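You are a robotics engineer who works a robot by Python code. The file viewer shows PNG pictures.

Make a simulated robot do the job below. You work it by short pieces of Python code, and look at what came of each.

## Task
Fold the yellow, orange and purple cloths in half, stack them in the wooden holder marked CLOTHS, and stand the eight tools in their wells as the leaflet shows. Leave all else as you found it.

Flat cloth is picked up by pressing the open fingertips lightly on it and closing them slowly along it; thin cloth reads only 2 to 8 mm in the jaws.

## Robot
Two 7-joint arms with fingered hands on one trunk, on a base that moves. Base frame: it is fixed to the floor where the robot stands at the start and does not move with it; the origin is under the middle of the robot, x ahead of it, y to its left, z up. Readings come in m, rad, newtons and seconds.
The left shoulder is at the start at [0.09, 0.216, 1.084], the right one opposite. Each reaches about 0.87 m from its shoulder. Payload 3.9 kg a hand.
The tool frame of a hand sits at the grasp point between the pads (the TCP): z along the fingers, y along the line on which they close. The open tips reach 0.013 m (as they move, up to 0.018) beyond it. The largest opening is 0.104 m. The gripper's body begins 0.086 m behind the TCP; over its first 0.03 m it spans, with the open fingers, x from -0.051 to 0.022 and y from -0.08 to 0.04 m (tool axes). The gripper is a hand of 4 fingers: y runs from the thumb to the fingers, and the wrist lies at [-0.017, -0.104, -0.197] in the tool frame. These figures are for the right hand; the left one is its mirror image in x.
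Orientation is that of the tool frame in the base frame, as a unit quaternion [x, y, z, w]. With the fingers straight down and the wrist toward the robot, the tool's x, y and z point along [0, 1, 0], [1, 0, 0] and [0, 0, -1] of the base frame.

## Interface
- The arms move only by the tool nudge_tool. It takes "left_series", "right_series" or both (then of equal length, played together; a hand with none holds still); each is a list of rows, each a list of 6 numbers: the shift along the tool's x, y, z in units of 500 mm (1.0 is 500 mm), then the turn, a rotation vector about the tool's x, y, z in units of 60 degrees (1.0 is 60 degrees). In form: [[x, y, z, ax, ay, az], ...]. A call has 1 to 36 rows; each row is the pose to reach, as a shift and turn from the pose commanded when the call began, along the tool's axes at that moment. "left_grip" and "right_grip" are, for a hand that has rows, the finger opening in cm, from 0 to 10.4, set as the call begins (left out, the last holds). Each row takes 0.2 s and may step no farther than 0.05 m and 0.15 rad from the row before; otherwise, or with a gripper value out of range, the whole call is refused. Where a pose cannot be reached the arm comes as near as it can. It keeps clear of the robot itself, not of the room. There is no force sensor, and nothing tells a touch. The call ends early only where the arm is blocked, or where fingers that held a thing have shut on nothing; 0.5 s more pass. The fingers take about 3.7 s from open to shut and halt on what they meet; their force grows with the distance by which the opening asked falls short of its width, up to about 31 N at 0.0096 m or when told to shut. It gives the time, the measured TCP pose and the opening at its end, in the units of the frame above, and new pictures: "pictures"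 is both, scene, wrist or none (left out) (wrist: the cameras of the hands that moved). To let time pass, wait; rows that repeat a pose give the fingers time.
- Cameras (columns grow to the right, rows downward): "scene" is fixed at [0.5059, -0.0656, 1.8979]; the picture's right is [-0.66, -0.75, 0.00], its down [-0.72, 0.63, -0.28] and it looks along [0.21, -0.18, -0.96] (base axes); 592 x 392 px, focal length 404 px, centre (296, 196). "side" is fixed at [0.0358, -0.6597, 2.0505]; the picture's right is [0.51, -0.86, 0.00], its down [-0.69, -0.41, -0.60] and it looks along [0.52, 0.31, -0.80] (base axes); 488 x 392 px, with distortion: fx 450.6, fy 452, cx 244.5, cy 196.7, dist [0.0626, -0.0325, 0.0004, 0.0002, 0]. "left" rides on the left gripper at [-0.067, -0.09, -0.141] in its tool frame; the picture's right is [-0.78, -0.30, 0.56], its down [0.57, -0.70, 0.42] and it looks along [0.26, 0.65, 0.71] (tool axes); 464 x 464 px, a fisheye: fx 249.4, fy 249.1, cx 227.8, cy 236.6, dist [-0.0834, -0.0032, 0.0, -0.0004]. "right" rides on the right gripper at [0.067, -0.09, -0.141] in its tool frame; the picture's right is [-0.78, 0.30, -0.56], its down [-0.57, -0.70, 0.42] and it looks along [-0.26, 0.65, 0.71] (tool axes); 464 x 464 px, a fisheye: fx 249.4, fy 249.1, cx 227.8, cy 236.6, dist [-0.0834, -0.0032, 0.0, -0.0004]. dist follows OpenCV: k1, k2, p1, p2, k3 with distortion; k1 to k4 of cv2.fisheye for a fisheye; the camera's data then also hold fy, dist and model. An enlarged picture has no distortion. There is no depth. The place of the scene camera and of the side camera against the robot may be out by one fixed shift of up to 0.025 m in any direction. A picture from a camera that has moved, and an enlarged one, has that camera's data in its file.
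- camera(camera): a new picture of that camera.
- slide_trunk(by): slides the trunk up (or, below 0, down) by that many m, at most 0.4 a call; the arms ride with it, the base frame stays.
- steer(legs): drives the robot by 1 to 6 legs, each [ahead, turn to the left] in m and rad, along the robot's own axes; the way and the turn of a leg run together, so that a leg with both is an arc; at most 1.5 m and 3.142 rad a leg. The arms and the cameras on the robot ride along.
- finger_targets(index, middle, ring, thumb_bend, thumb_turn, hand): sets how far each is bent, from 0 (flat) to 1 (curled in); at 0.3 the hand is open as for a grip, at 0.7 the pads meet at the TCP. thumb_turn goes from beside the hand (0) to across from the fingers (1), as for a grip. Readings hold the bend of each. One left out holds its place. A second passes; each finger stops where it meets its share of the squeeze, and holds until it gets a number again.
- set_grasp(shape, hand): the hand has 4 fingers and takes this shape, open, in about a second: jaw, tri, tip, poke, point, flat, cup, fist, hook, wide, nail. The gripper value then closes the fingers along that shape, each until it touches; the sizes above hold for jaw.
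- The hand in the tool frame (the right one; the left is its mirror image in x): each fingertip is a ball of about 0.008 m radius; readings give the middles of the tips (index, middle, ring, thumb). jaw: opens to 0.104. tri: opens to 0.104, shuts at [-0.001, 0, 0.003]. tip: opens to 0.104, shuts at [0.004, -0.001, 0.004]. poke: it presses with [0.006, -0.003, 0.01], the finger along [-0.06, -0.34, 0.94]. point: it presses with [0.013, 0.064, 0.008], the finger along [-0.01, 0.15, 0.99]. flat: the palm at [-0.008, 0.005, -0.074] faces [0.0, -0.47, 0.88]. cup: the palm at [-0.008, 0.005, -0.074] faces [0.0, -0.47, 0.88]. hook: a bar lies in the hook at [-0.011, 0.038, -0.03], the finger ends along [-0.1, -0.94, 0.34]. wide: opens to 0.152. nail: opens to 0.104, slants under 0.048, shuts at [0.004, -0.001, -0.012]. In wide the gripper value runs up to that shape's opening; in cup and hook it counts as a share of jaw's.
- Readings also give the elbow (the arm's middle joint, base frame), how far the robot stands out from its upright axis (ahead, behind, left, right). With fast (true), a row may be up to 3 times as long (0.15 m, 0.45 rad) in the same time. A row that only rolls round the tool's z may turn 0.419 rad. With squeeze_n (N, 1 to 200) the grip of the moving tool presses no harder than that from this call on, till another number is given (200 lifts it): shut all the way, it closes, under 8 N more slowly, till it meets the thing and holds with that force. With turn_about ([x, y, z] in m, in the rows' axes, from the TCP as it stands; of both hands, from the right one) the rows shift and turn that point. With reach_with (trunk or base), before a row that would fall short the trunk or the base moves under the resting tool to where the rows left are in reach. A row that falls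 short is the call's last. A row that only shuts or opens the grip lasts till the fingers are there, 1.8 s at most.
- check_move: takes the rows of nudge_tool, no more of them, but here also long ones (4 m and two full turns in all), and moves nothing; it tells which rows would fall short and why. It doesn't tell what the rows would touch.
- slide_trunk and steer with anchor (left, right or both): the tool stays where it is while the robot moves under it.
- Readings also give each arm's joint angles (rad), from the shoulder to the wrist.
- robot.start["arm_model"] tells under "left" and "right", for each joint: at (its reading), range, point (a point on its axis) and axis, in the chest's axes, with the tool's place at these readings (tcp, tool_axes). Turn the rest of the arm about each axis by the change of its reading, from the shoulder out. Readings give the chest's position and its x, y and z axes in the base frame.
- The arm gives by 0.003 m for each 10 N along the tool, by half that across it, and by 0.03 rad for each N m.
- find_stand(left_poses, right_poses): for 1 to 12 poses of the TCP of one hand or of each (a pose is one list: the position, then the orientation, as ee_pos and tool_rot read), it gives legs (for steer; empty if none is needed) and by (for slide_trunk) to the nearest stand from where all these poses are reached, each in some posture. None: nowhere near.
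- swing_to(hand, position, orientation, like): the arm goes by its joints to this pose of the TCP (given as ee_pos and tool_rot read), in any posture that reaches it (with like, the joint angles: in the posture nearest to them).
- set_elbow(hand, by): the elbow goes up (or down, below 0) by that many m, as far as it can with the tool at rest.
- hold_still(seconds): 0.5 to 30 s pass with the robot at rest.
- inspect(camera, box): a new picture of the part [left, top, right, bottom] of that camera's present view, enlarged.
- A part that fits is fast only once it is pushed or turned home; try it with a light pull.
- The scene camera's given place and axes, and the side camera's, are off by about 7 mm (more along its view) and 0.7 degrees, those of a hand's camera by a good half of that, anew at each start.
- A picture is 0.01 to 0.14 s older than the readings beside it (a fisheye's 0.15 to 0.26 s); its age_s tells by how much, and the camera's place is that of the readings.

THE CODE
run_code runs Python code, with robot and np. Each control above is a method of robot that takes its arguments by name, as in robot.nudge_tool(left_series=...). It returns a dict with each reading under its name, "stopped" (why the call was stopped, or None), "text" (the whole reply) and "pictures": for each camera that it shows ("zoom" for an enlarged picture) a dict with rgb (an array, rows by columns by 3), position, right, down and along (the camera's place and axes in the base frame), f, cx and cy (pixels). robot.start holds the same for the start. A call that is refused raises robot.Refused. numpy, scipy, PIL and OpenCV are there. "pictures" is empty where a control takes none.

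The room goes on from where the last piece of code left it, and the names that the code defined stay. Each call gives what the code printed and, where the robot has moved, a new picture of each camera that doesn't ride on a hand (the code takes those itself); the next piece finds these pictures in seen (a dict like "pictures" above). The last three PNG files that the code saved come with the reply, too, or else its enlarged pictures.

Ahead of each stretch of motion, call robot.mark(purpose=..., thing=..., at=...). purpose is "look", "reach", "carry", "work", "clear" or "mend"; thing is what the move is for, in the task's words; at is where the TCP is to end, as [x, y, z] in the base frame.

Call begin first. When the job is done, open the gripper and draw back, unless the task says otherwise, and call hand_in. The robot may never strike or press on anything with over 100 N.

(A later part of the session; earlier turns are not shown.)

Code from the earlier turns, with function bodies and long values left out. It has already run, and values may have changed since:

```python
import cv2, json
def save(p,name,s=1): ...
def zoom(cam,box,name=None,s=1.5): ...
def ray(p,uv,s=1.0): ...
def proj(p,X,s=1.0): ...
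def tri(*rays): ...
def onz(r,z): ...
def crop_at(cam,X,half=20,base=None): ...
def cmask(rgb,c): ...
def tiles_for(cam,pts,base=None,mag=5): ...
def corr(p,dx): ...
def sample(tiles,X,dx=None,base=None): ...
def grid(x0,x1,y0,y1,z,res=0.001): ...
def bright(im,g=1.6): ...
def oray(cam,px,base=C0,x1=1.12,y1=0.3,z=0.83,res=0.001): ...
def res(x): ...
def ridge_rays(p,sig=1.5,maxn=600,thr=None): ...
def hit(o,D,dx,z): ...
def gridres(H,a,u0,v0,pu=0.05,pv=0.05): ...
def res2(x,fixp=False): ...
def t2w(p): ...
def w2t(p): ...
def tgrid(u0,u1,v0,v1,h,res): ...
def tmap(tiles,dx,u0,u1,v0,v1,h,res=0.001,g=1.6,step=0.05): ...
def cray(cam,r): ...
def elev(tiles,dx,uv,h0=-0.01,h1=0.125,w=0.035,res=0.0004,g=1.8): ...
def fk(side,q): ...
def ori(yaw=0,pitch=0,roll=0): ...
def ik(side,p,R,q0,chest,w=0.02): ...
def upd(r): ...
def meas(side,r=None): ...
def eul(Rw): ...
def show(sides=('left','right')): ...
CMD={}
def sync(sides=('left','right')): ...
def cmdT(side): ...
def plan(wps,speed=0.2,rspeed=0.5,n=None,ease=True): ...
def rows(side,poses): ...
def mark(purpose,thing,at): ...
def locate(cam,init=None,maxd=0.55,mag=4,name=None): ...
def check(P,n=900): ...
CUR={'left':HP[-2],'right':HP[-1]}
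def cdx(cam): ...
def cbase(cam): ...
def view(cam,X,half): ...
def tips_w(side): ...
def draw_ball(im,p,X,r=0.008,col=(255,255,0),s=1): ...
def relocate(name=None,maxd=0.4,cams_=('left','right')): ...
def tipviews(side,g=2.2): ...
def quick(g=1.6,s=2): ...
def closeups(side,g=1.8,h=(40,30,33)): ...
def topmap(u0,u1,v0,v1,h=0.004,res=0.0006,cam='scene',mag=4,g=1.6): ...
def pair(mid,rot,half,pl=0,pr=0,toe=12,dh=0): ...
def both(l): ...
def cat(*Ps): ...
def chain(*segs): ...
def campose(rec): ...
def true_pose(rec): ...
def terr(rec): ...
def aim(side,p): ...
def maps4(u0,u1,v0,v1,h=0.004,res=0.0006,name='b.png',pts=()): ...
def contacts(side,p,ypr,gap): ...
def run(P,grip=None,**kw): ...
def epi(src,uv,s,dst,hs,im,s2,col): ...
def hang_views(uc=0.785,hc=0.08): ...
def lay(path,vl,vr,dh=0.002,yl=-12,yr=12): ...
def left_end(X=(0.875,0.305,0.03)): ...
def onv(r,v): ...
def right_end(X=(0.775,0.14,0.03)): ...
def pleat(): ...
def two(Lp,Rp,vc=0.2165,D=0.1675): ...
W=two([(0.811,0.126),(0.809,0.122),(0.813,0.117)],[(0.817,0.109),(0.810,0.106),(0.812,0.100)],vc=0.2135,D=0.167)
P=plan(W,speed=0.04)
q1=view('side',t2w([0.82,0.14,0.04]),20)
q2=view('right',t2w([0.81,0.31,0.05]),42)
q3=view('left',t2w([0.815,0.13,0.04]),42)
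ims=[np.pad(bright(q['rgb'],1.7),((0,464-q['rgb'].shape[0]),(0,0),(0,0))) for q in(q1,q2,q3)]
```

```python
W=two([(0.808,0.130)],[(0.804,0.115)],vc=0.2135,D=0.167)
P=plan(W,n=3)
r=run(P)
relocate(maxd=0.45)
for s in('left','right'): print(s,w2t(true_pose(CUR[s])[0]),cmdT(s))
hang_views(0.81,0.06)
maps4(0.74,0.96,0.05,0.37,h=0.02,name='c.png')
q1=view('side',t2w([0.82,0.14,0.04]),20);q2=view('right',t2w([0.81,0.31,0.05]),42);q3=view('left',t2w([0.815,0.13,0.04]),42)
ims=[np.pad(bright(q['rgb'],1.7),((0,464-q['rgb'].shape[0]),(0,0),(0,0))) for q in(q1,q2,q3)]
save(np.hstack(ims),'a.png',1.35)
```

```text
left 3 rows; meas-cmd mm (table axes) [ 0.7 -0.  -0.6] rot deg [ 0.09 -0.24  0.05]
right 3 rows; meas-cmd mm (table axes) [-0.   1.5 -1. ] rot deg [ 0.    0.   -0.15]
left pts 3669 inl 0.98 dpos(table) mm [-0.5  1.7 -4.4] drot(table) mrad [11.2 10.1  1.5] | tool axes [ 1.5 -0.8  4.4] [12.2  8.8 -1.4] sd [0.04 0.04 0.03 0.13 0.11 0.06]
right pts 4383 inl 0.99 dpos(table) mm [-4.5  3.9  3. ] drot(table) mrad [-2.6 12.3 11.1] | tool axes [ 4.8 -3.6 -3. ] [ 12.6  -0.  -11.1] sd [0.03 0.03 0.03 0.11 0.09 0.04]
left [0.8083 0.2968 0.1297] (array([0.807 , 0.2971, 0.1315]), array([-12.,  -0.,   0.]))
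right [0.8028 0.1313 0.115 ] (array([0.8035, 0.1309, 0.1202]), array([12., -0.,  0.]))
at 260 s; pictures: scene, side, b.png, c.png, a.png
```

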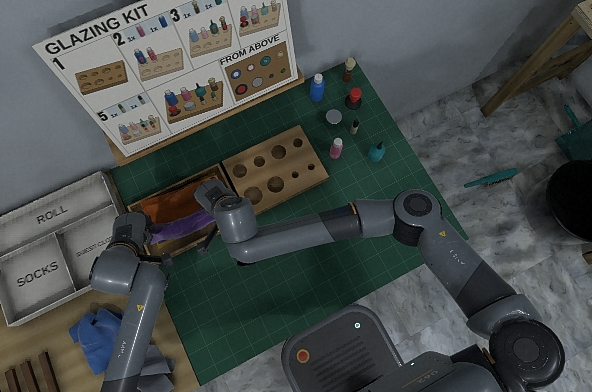

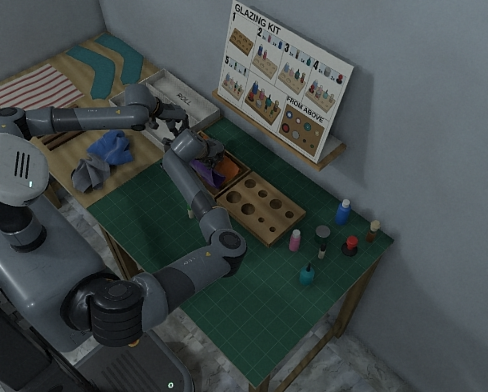

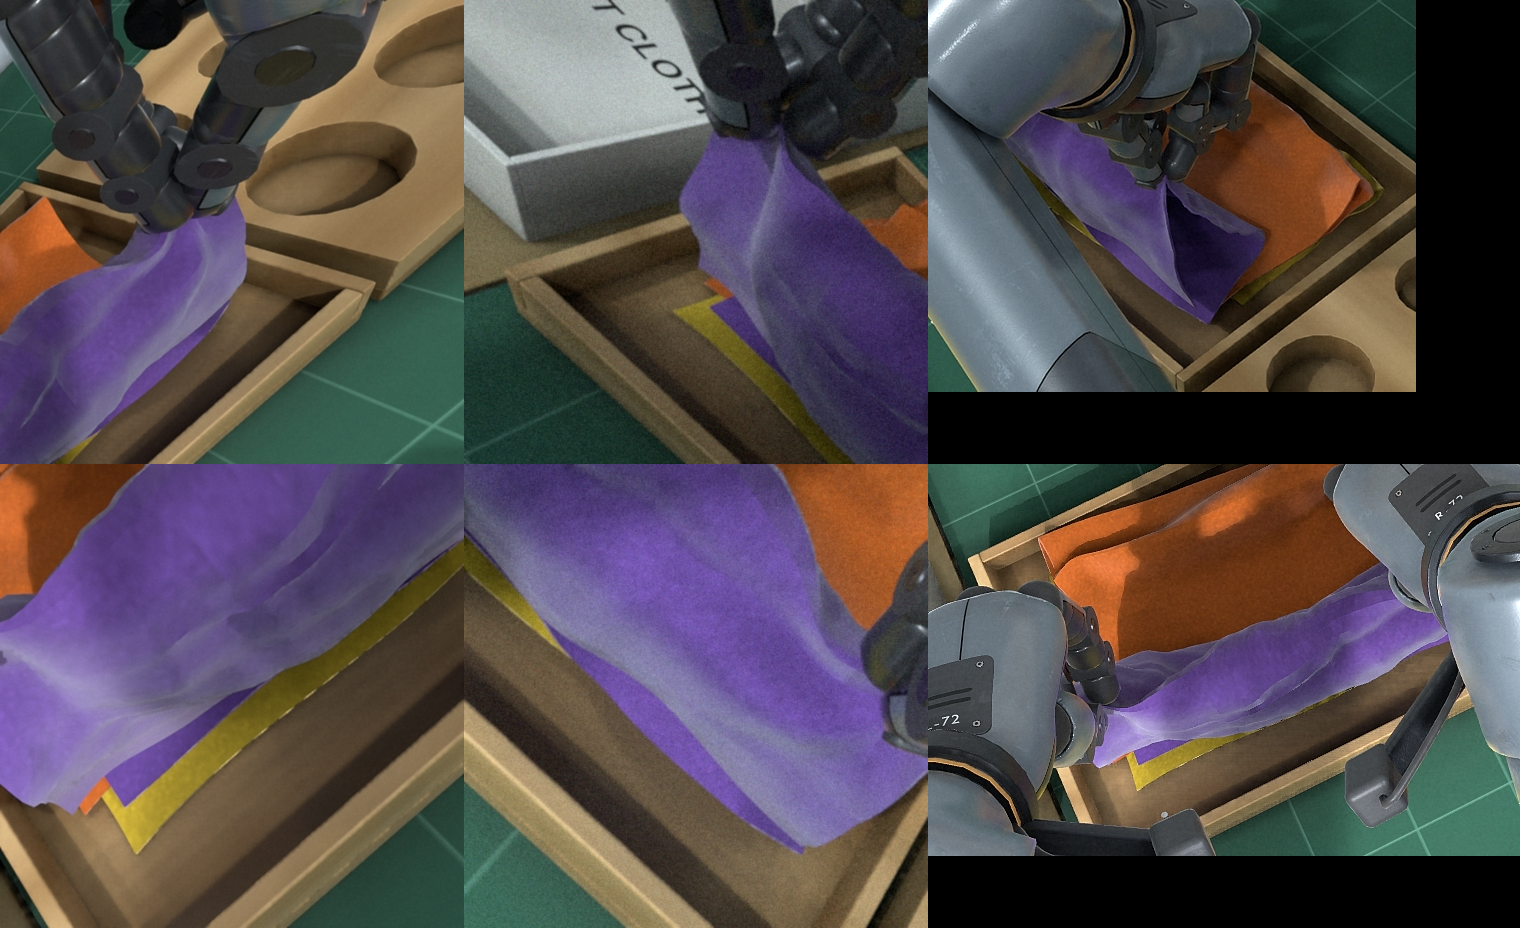

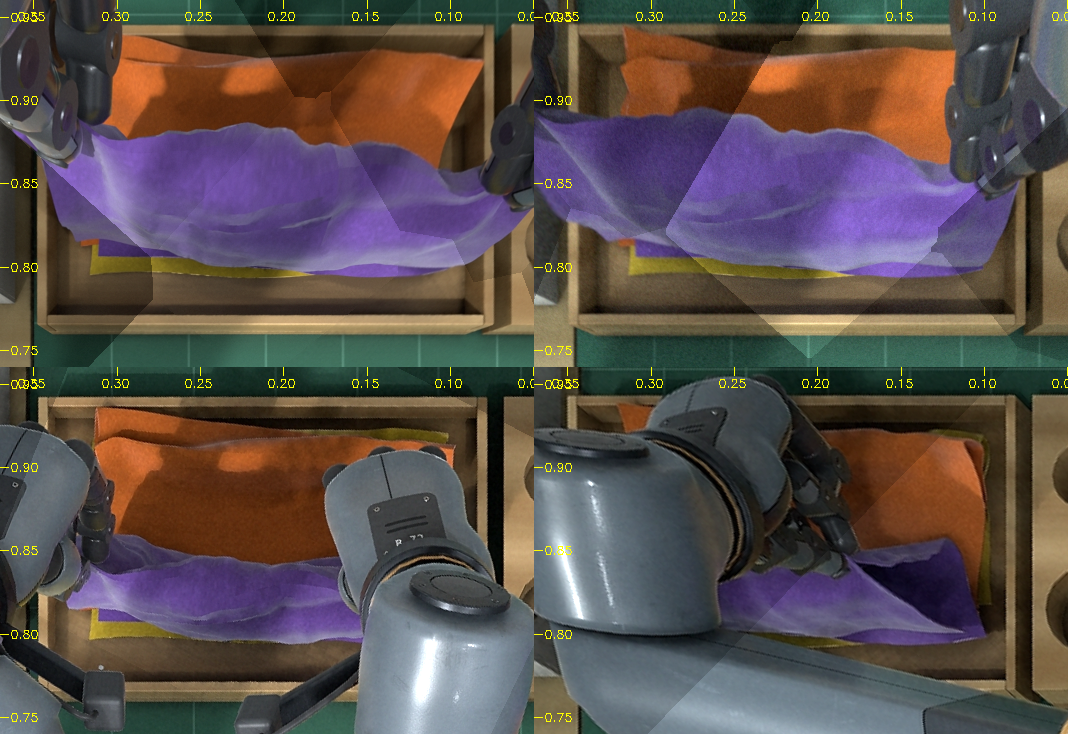

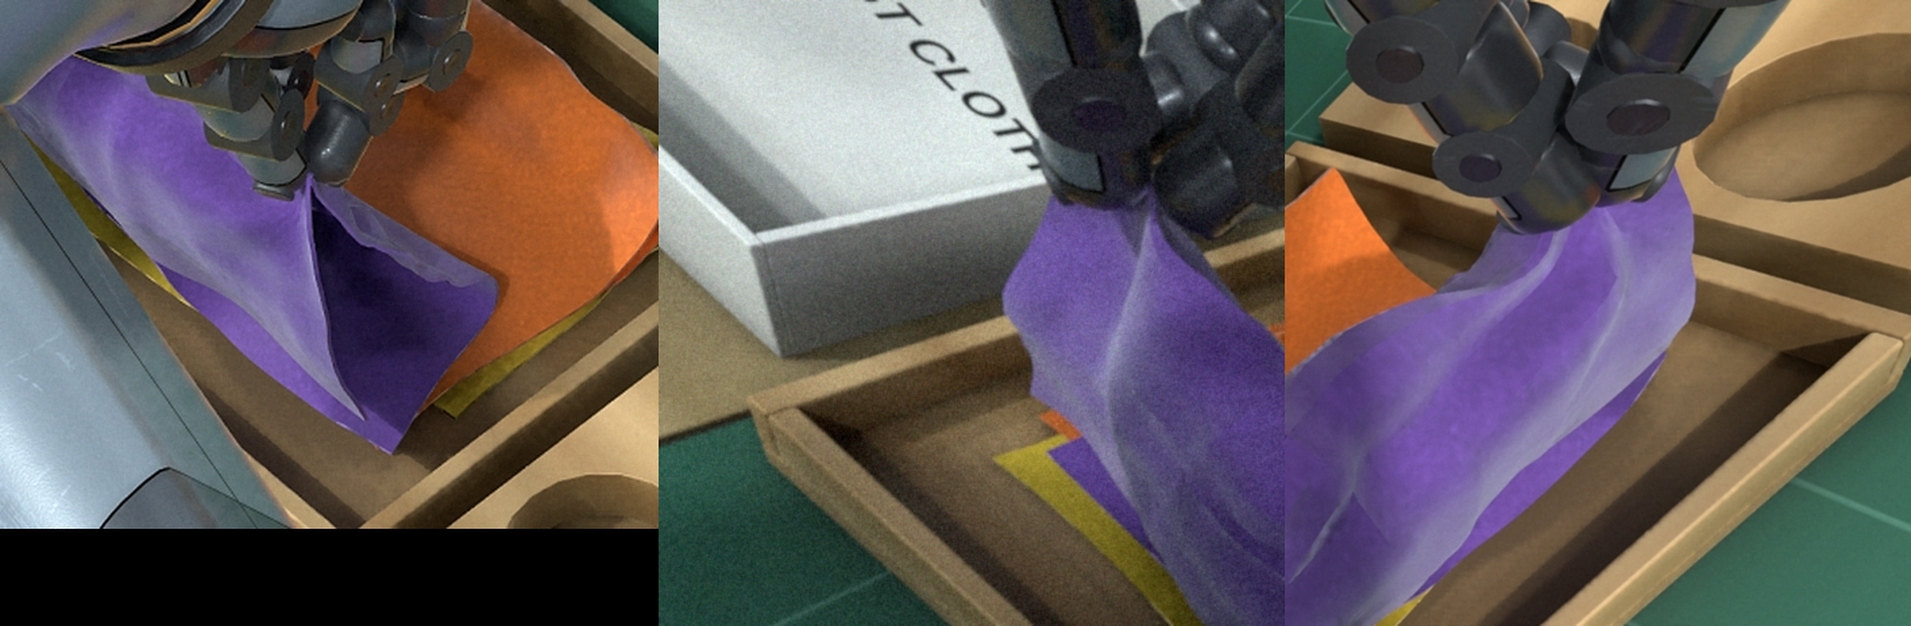

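```python
def two2(Lp,Rp,pit,vc=0.2135,D=0.167):
    W=two(Lp,Rp,vc,D)
    for s_ in W: W[s_]=[(p,(y[0],a,0)) for (p,y),a in zip(W[s_],pit)]
    return W
W=two2([(0.811,0.121),(0.838,0.114),(0.864,0.100)],[(0.807,0.108),(0.829,0.102),(0.852,0.090)],[3,15,26])
P=plan(W,speed=0.06,rspeed=0.4)
r=check(P,300)
if 'every row is in reach' in r['text']:
    mark('work','purple cloth',(0.852,0.13,0.09))
    r=run(P)
    relocate(maxd=0.45)
    for s in('left','right'): print(s,w2t(true_pose(CUR[s])[0]),cmdT(s))
    hang_views(0.85,0.05)
    maps4(0.74,0.96,0.05,0.37,h=0.025,name='c.png')
    q1=view('side',t2w([0.85,0.13,0.04]),20);q2=view('right',t2w([0.85,0.31,0.05]),42);q3=view('left',t2w([0.85,0.13,0.04]),42)
    ims=[np.pad(bright(q['rgb'],1.7),((0,464-q['rgb'].shape[0]),(0,0),(0,0))) for q in(q1,q2,q3)]
    save(np.hstack(ims),'a.png',1.35)
```

```text
check(8 rows): every row is in reach
left 8 rows; meas-cmd mm (table axes) [ 0.5 -0.2 -0.8] rot deg [0.01 0.21 0.  ]
right 8 rows; meas-cmd mm (table axes) [-0.7  1.  -1. ] rot deg [-0.14  0.06 -0.08]
left pts 2280 inl 0.95 dpos(table) mm [ 0.5  0.9 -5.7] drot(table) mrad [13.5 10.3  2.1] | tool axes [ 0.9 -2.2  5.2] [12.9 10.9  2.9] sd [0.06 0.05 0.05 0.25 0.26 0.09]
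right pts 2570 inl 0.99 dpos(table) mm [-5.9  3.9  2.5] drot(table) mrad [-3.6 11.2  9.5] | tool axes [ 5.  -3.3 -4.4] [11.7  3.1 -9.1] sd [0.03 0.03 0.03 0.13 0.11 0.1 ]
left [0.8636 0.296  0.0985] (array([0.863 , 0.2971, 0.1015]), array([-12.,  26.,  -0.]))
right [0.8512 0.1318 0.0917] (array([0.8515, 0.1309, 0.0952]), array([12., 26., -0.]))
at 262 s; pictures: scene, side, b.png, c.png, a.png
```

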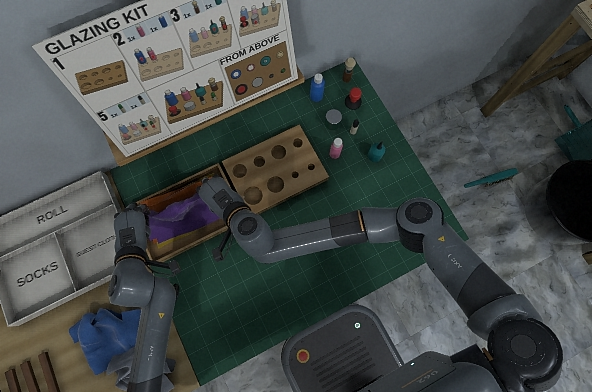

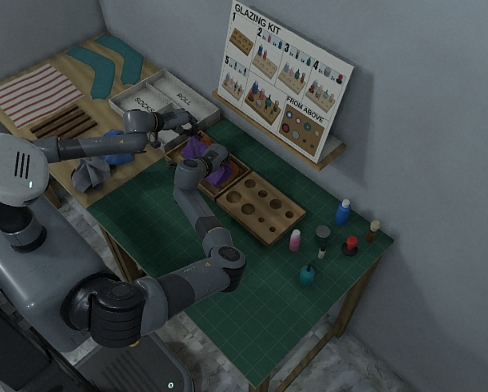

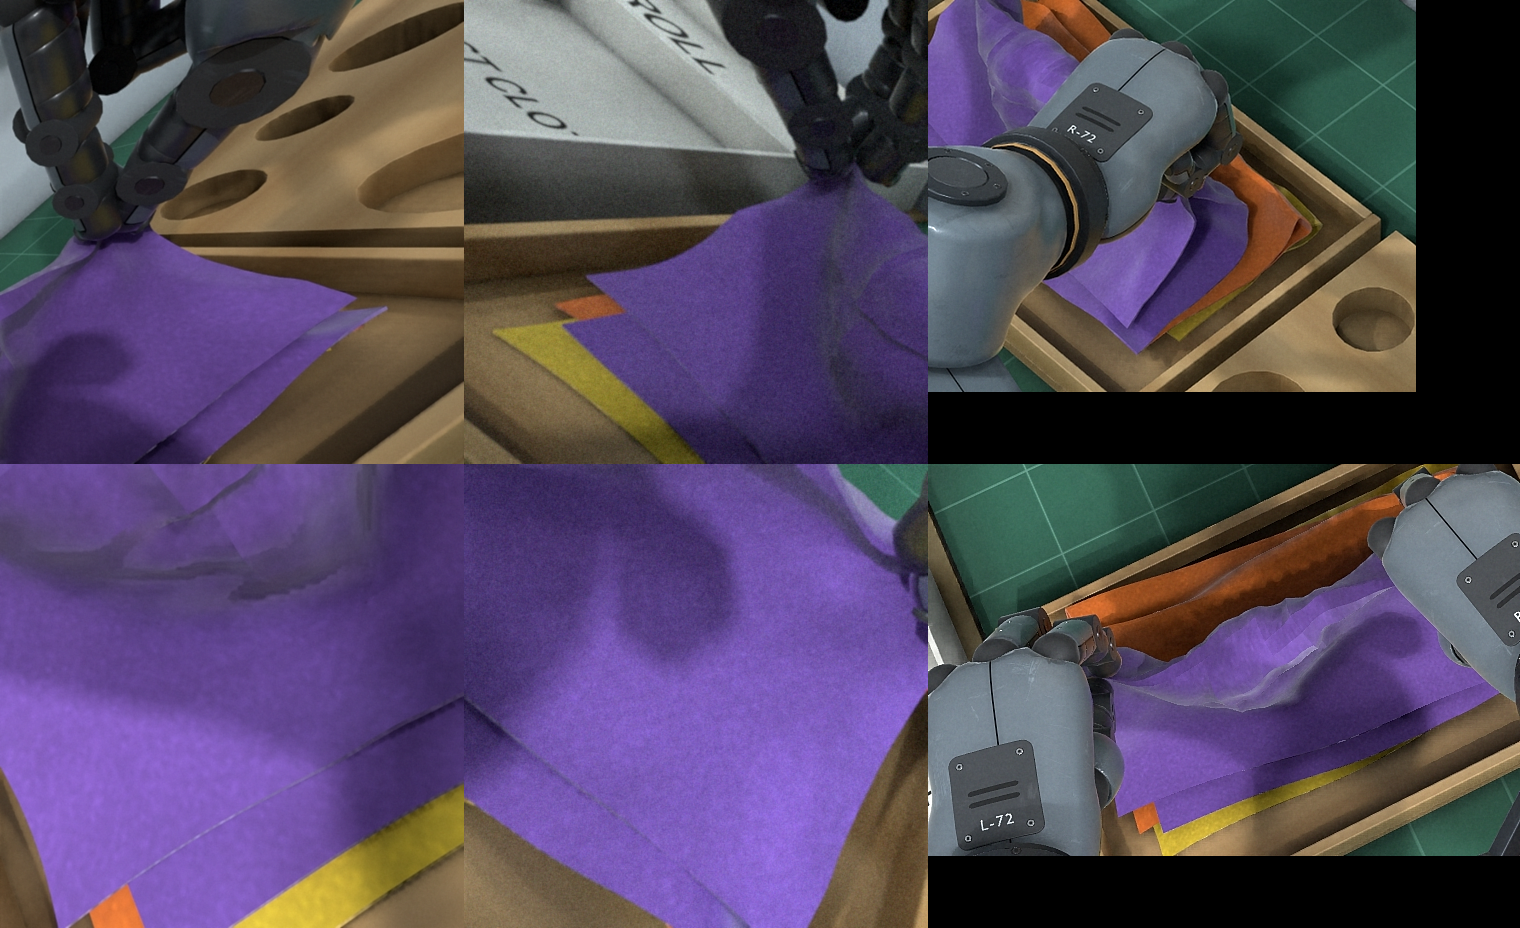

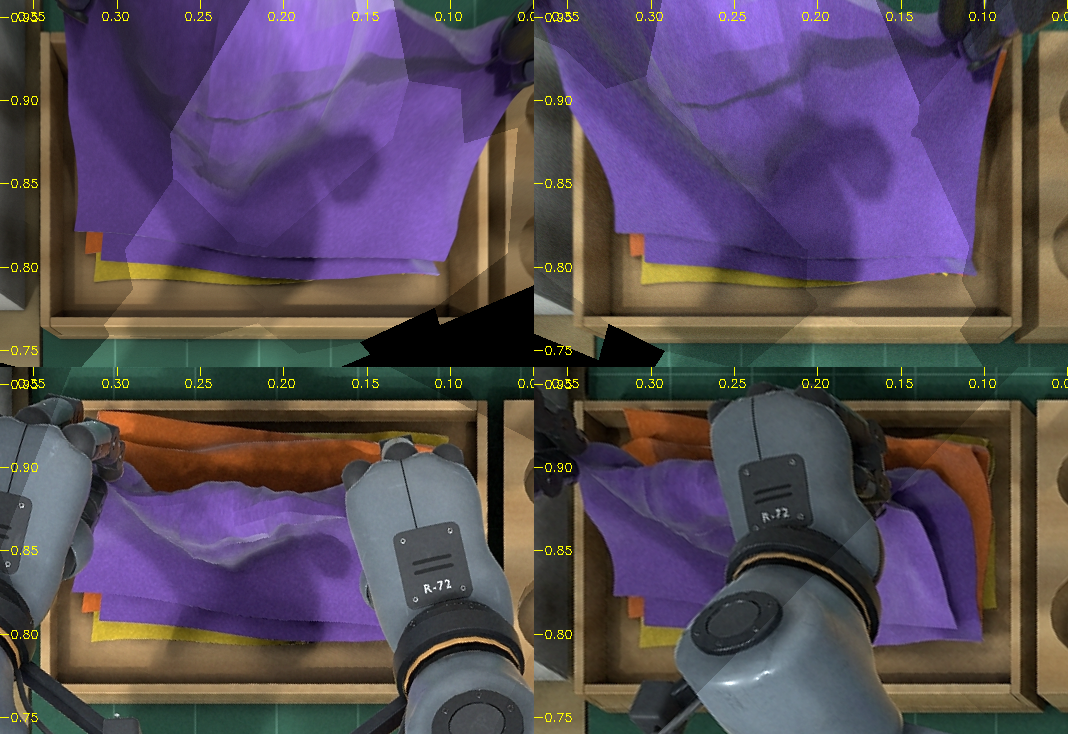

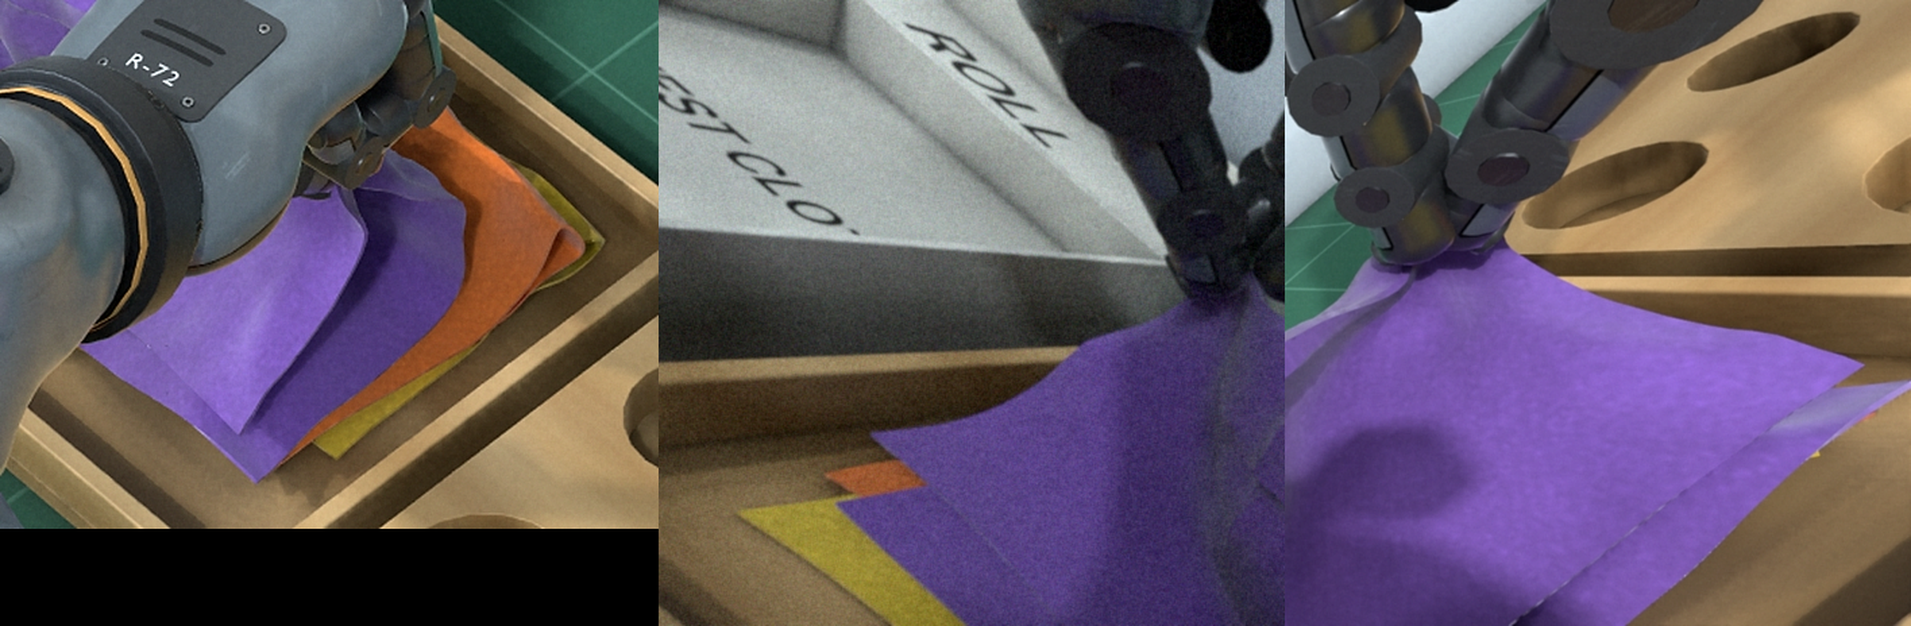

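```python
W=two2([(0.884,0.084),(0.898,0.064)],[(0.871,0.075),(0.884,0.056)],[31,33],D=0.168)
P=plan(W,speed=0.055,rspeed=0.4)
r=check(P,300)
def purple_views(uc=0.87):
    relocate(maxd=0.45)
    for s in('left','right'): print(s,w2t(true_pose(CUR[s])[0]),cmdT(s))
    maps4(0.74,0.96,0.05,0.37,h=0.03,name='c.png')
    q1=view('side',t2w([uc,0.13,0.04]),20);q2=view('right',t2w([uc,0.31,0.05]),42);q3=view('left',t2w([uc,0.13,0.04]),42)
    q4=view('scene',t2w([uc,0.22,0.04]),36)
    ims=[np.pad(bright(q['rgb'],1.7),((0,464-q['rgb'].shape[0]),(0,0),(0,0))) for q in(q1,q2,q3)]
    save(np.hstack(ims),'a.png',1.35);save(bright(q4['rgb'],1.7),'b.png',2)
if 'every row is in reach' in r['text']:
    mark('work','purple cloth',(0.884,0.13,0.056))
    r=run(P)
    purple_views()
```

```text
check(6 rows): every row is in reach
left 6 rows; meas-cmd mm (table axes) [ 0.1 -0.5 -1.1] rot deg [-0.03  0.33 -0.08]
right 6 rows; meas-cmd mm (table axes) [-0.4  1.1 -1.5] rot deg [-0.15  0.26  0.05]
left pts 1182 inl 0.95 dpos(table) mm [ 0.7  0.3 -6.7] drot(table) mrad [16.9  9.   0.7] | tool axes [ 0.5 -3.1  6. ] [12.3 12.7  7.3] sd [1.19 0.15 0.15 0.77 2.38 1.58]
right pts 1499 inl 1.00 dpos(table) mm [-2.5  5.3  3.5] drot(table) mrad [-10.8  18.    8.3] | tool axes [ 5.7  0.8 -3.7] [ 19.9  -1.2 -10.7] sd [0.42 0.07 0.05 0.53 0.72 0.2 ]
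left [0.8969 0.2955 0.0618] (array([0.897 , 0.2976, 0.0655]), array([-12.,  33.,   0.]))
right [0.8866 0.1323 0.0581] (array([0.8835, 0.1304, 0.0612]), array([12., 33., -0.]))
at 264 s; pictures: scene, side, c.png, a.png, b.png
```

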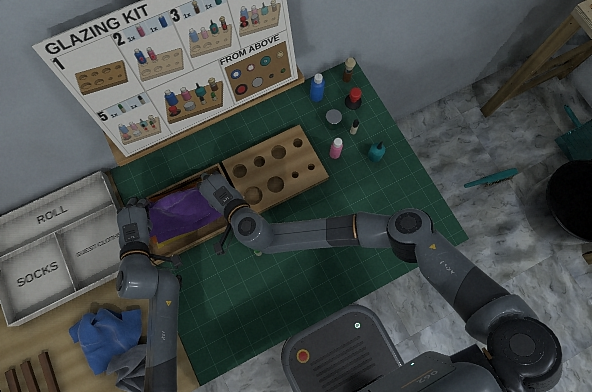

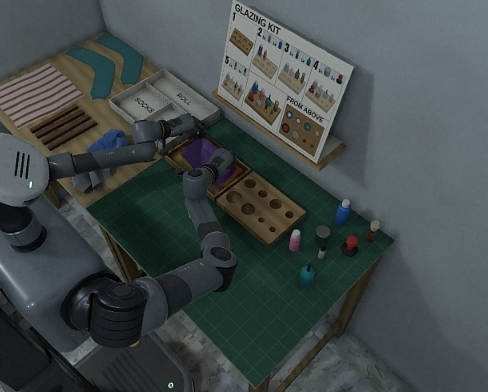

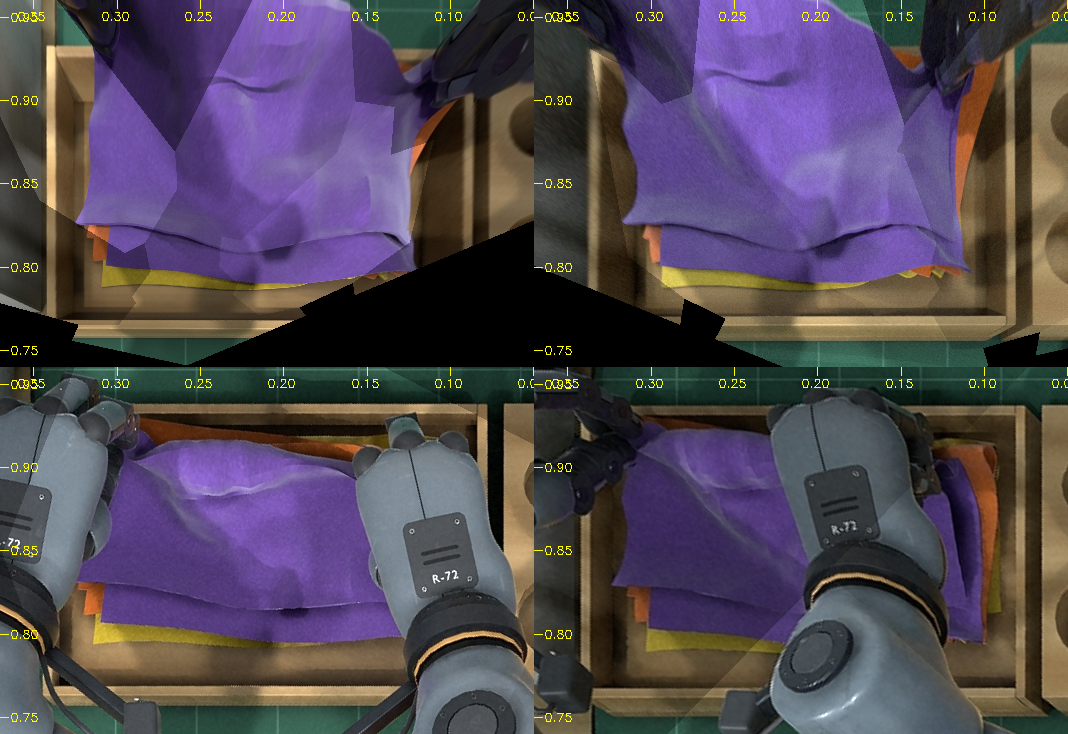

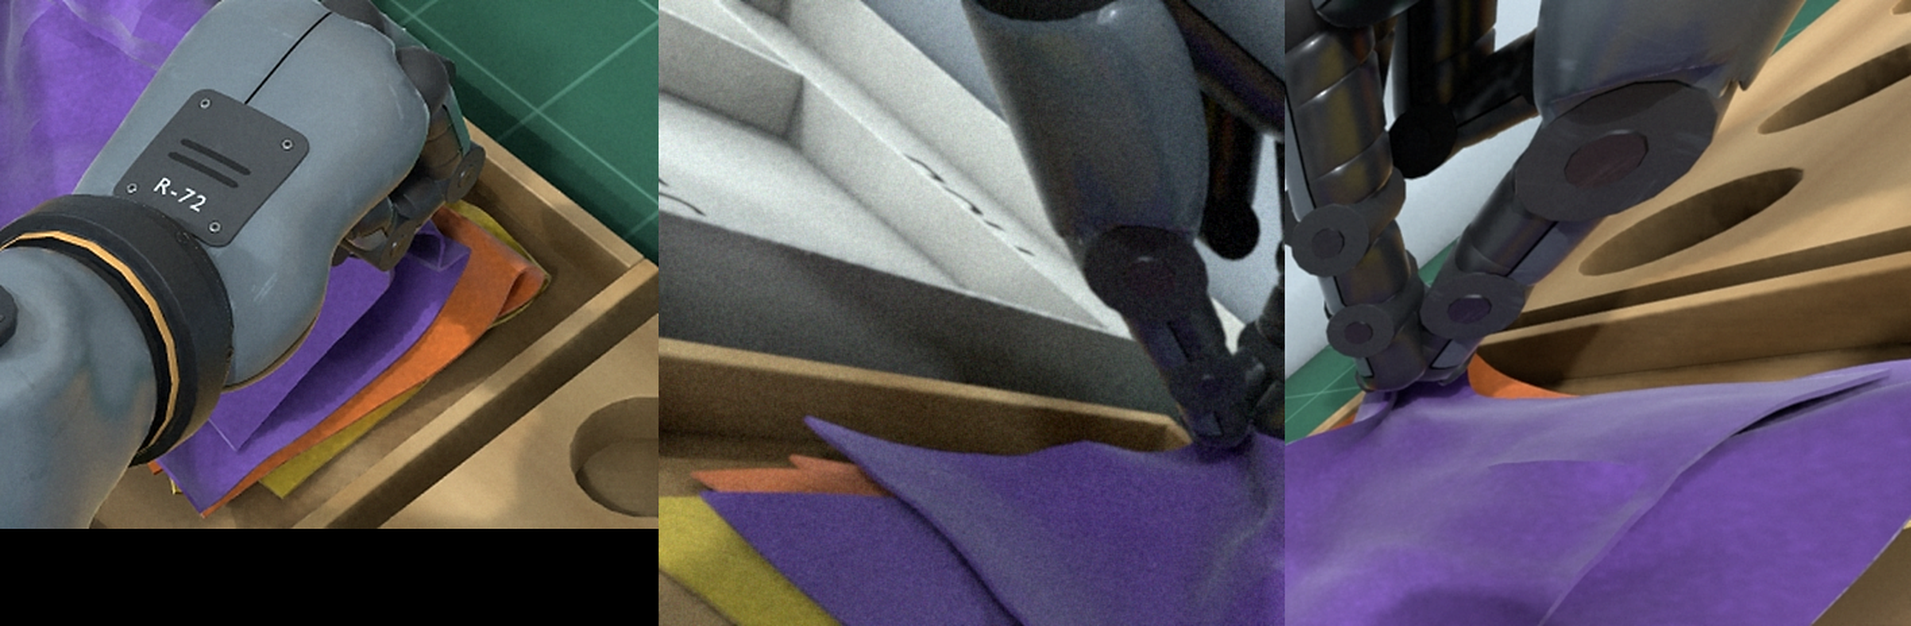

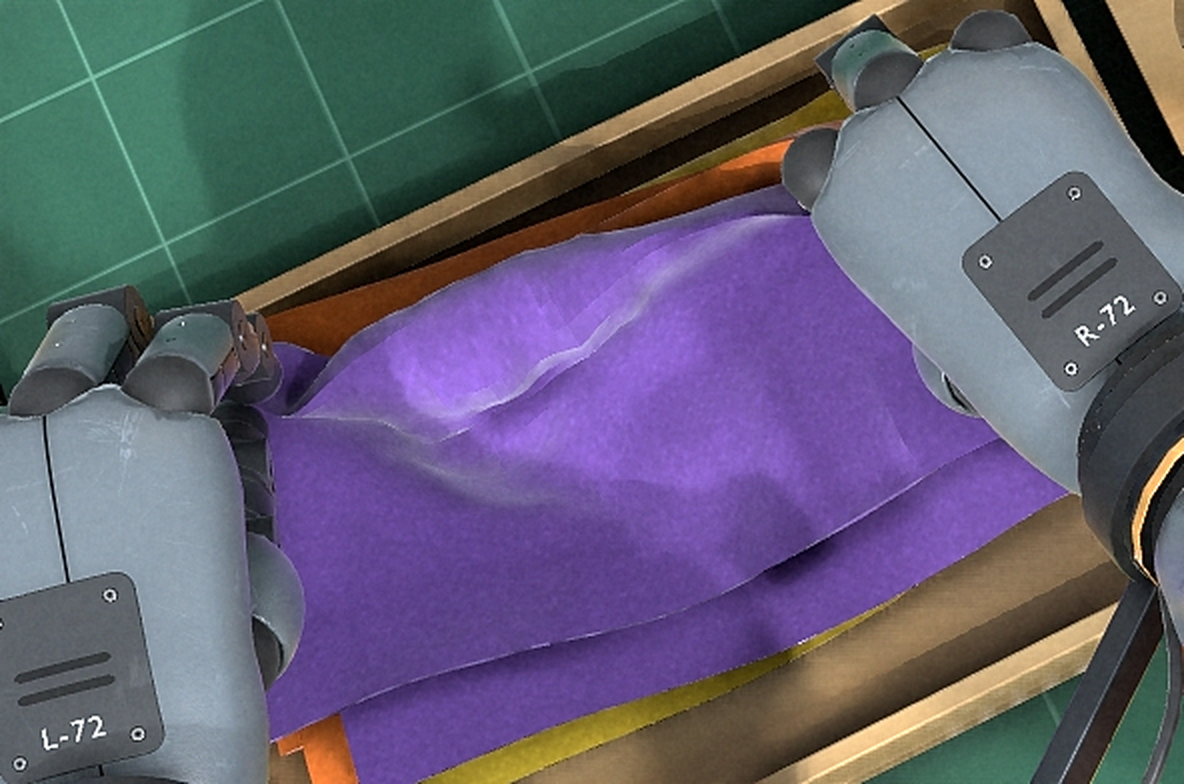

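```python
pl,el=cmdT('left');pr,er=cmdT('right')
def offs(side,lst):
    p,e=cmdT(side);return [(t2w(p+np.array(d)),CMD[side][1]) for d in lst]
seq=[(0,0,0),(0,0,0.001),(0,0,0.003),(-0.001,0,0.006),(-0.003,0,0.011),(-0.007,0,0.020),(-0.012,0,0.032),(-0.017,0,0.044),(-0.020,0,0.052)]
P={s_:offs(s_,seq) for s_ in('left','right')}
r=check(P,300)
if 'every row is in reach' in r['text']:
    mark('clear','purple cloth',pr+np.array(seq[-1]))
    r=run(P,grip=2.8)
    purple_views()
    show()
```

```text
check(9 rows): every row is in reach
left 9 rows; meas-cmd mm (table axes) [ 1.2 -0.4 -1.8] rot deg [-0.03  0.33 -0.08]
right 9 rows; meas-cmd mm (table axes) [-0.6  1.6 -1. ] rot deg [-0.15  0.26  0.05]
left pts 2399 inl 0.95 dpos(table) mm [ 0.1  0.7 -5.8] drot(table) mrad [13.2  9.4  3.7] | tool axes [ 0.7 -3.2  4.8] [12.  11.2  2.8] sd [0.11 0.03 0.07 0.14 0.3  0.11]
right pts 2294 inl 0.99 dpos(table) mm [-5.6  4.2  2.2] drot(table) mrad [-2.8 11.4  8.3] | tool axes [ 5.3 -2.7 -4.4] [11.8  4.2 -7.2] sd [0.04 0.03 0.05 0.12 0.16 0.08]
left [0.8773 0.2963 0.1137] (array([0.877 , 0.2976, 0.1175]), array([-12.,  33.,   0.]))
right [0.8638 0.1321 0.1101] (array([0.8635, 0.1304, 0.1132]), array([12., 33., -0.]))
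t 266.9 stopped None base [0.1792, -0.04, -0.251] chest [0.1828 0.0047 0.3888]
left tcp [0.8782 0.2972 0.1157] ypr [-12.   32.7  -0.1] gap 0.0299 elbow [0.35 0.45 0.22] q [0.307, 0.93, -0.508, 1.681, 0.264, -0.386, 0.752]
    bend [0.59, 0.6, 0.95, 0.58, 1.0] tips [[-0.0091, 0.022, 0.0042], [0.0109, 0.0222, 0.0043], [0.0298, -0.0067, -0.0545], [0.0003, -0.0231, 0.003]]
right tcp [0.8629 0.132  0.1122] ypr [12.1 32.7 -0.1] gap 0.0294 elbow [ 0.53 -0.23  0.26] q [1.058, 0.332, -1.384, 1.342, -0.18, -0.991, 1.646]
    bend [0.59, 0.6, 0.95, 0.58, 1.0] tips [[0.0087, 0.0224, 0.0038], [-0.0112, 0.0222, 0.0039], [-0.0302, -0.0078, -0.0543], [0.0011, -0.0231, 0.0028]]
at 267 s; pictures: scene, side, c.png, a.png, b.png
```

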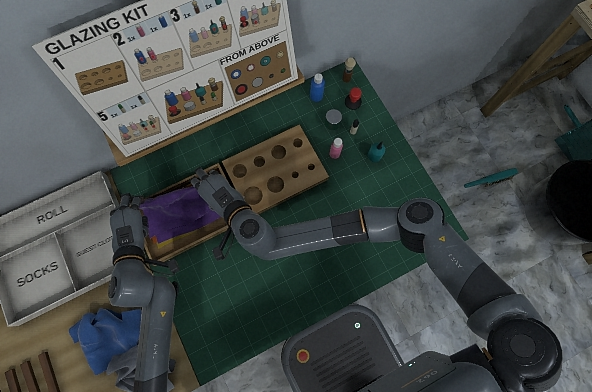

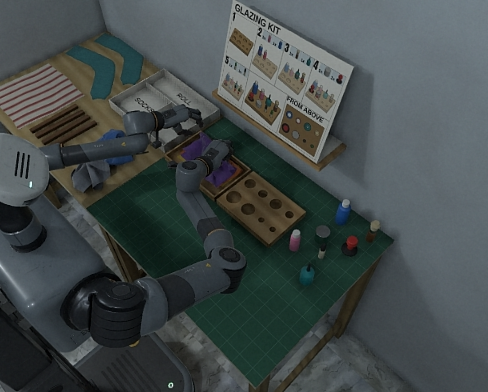

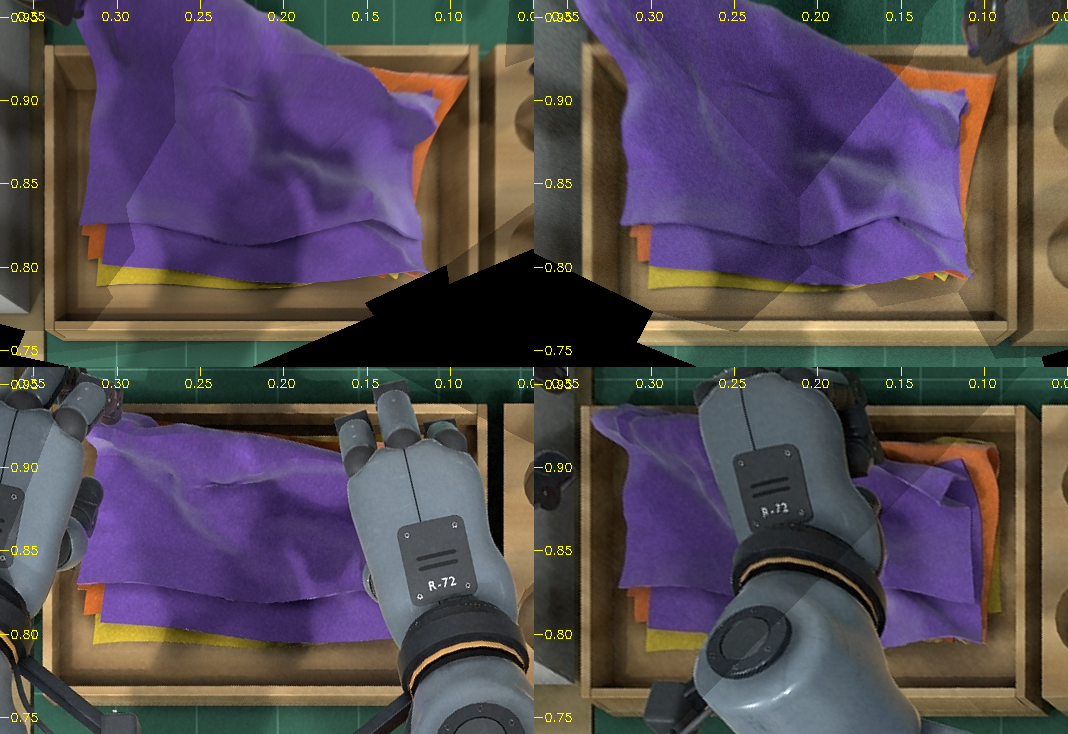

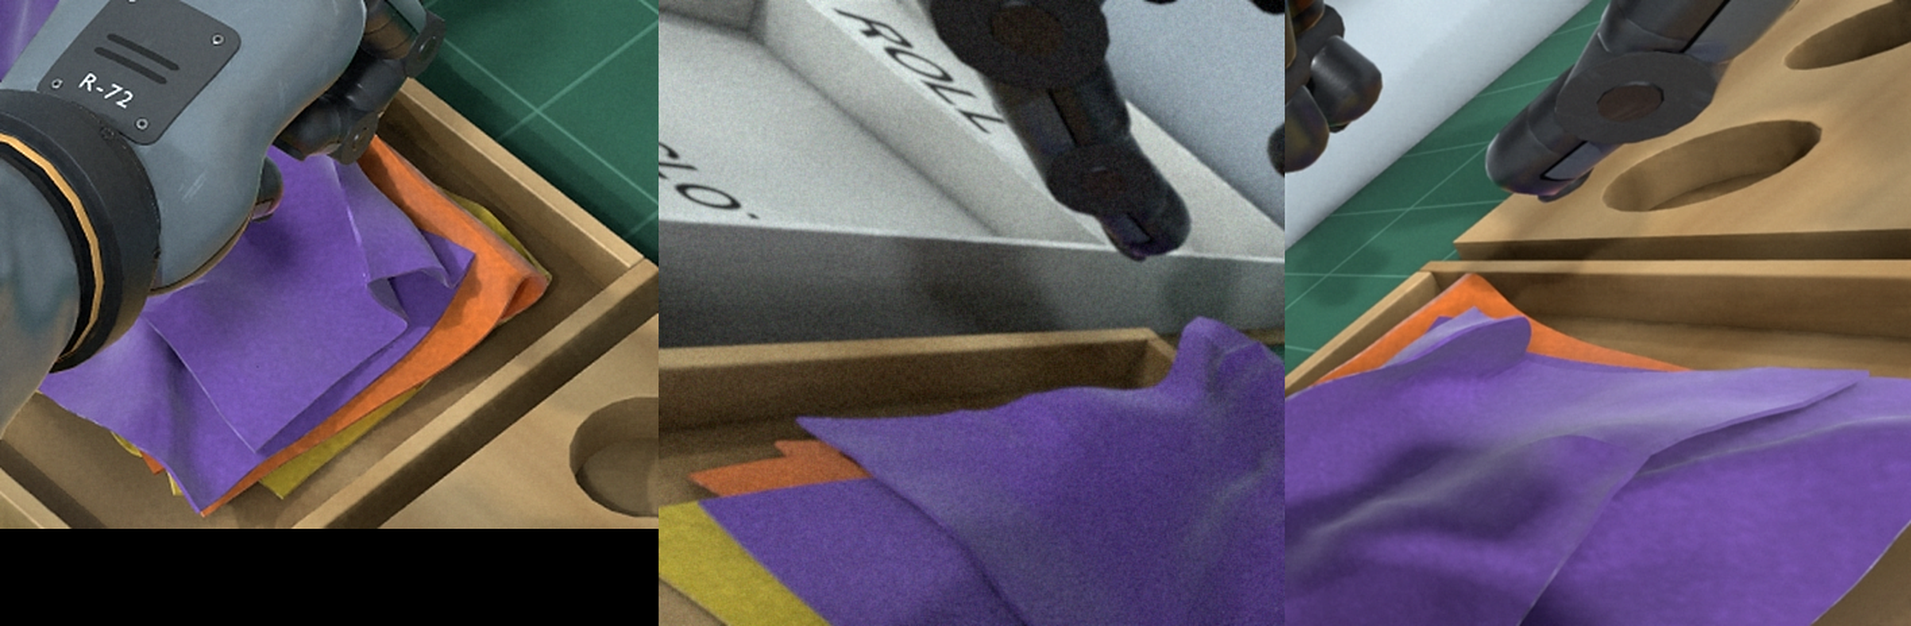

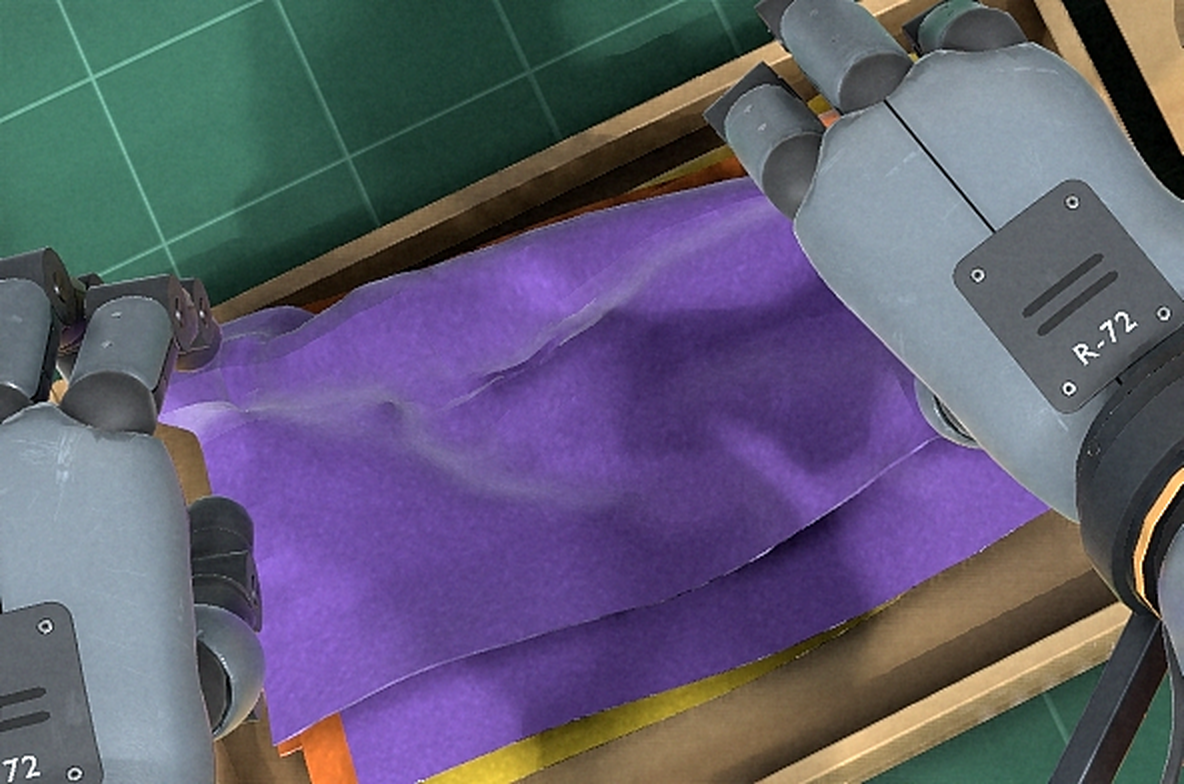

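```python
pT,RTl=true_pose(CUR['right'])
Xc=pT+RTl@np.array([0,0.0,-0.045])
HQ={}
HQ['left']=view('left',Xc,110);HQ['right']=view('right',pT+RTl@np.array([0,0.0,-0.03]),130);HQ['side']=view('side',Xc,30);HQ['scene']=view('scene',Xc,34)
def drawgrid(q,im,x=0.0):
    for y in np.arange(-0.08,0.081,0.02):
        pts=np.array([pT+RTl@np.array([x,y,z]) for z in np.linspace(-0.14,0.02,9)]);uv=proj(q,pts)*2
        cv2.polylines(im,[uv.astype(np.int32)],False,(255,255,0) if abs(y)<1e-6 else (0,200,255),1)
    for z in np.arange(-0.14,0.021,0.02):
        pts=np.array([pT+RTl@np.array([x,y,z]) for y in np.linspace(-0.08,0.08,9)]);uv=proj(q,pts)*2
        cv2.polylines(im,[uv.astype(np.int32)],False,(255,255,0) if abs(z)<1e-6 else (0,200,255),1)
ims=[]
for c in('left','right'):
    im=cv2.resize(bright(HQ[c]['rgb'],2.2),None,fx=2,fy=2,interpolation=cv2.INTER_CUBIC).copy()
    if c=='left': drawgrid(HQ[c],im,0.02)
    ims.append(im)
save(np.hstack(ims),'a.png')
save(np.hstack([cv2.resize(bright(HQ[c]['rgb'],1.8),None,fx=1.8,fy=1.8) for c in('side','scene')]),'b.png')
print(robot.start['arm_model']['right'])
```

```text
{'at': [-0.38554, 0.97354, 1.03882, 2.33089, 1.39173, -1.71391, 0.15272], 'range': [[-1.15192, 2.96706], [-0.40143, 2.56563], [-2.56563, 2.56563], [0.03491, 2.51327], [-2.86234, 2.86234], [-2.00713, 2.00713], [-3.00197, 3.00197]], 'point': [[0.0699, -0.1534, 0.0001], [0.0621, -0.2225, 0.0015], [0.0366, -0.2927, -0.0425], [-0.0028, -0.4732, -0.1305], [0.0798, -0.4848, -0.0543], [0.2473, -0.509, 0.1156], [0.2808, -0.5092, 0.0719]], 'axis': [[0.0, -0.9553, 0.2956], [-0.9266, 0.1112, 0.3592], [-0.2939, -0.81, -0.5075], [-0.6797, -0.1962, 0.7068], [0.6896, 0.1576, 0.7069], [0.125, -0.9873, 0.0982], [0.6077, -0.002, -0.7941]], 'slides': [False, False, False, False, False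, False, False], 'tcp': [0.3532, -0.4929, -0.0802], 'tool_axes': [[-0.0042, 1.0, -0.0058], [1.0, 0.0043, 0.0074], [0.0074, -0.0058, -1.0]]}
at 267 s; pictures: a.png, b.png
```

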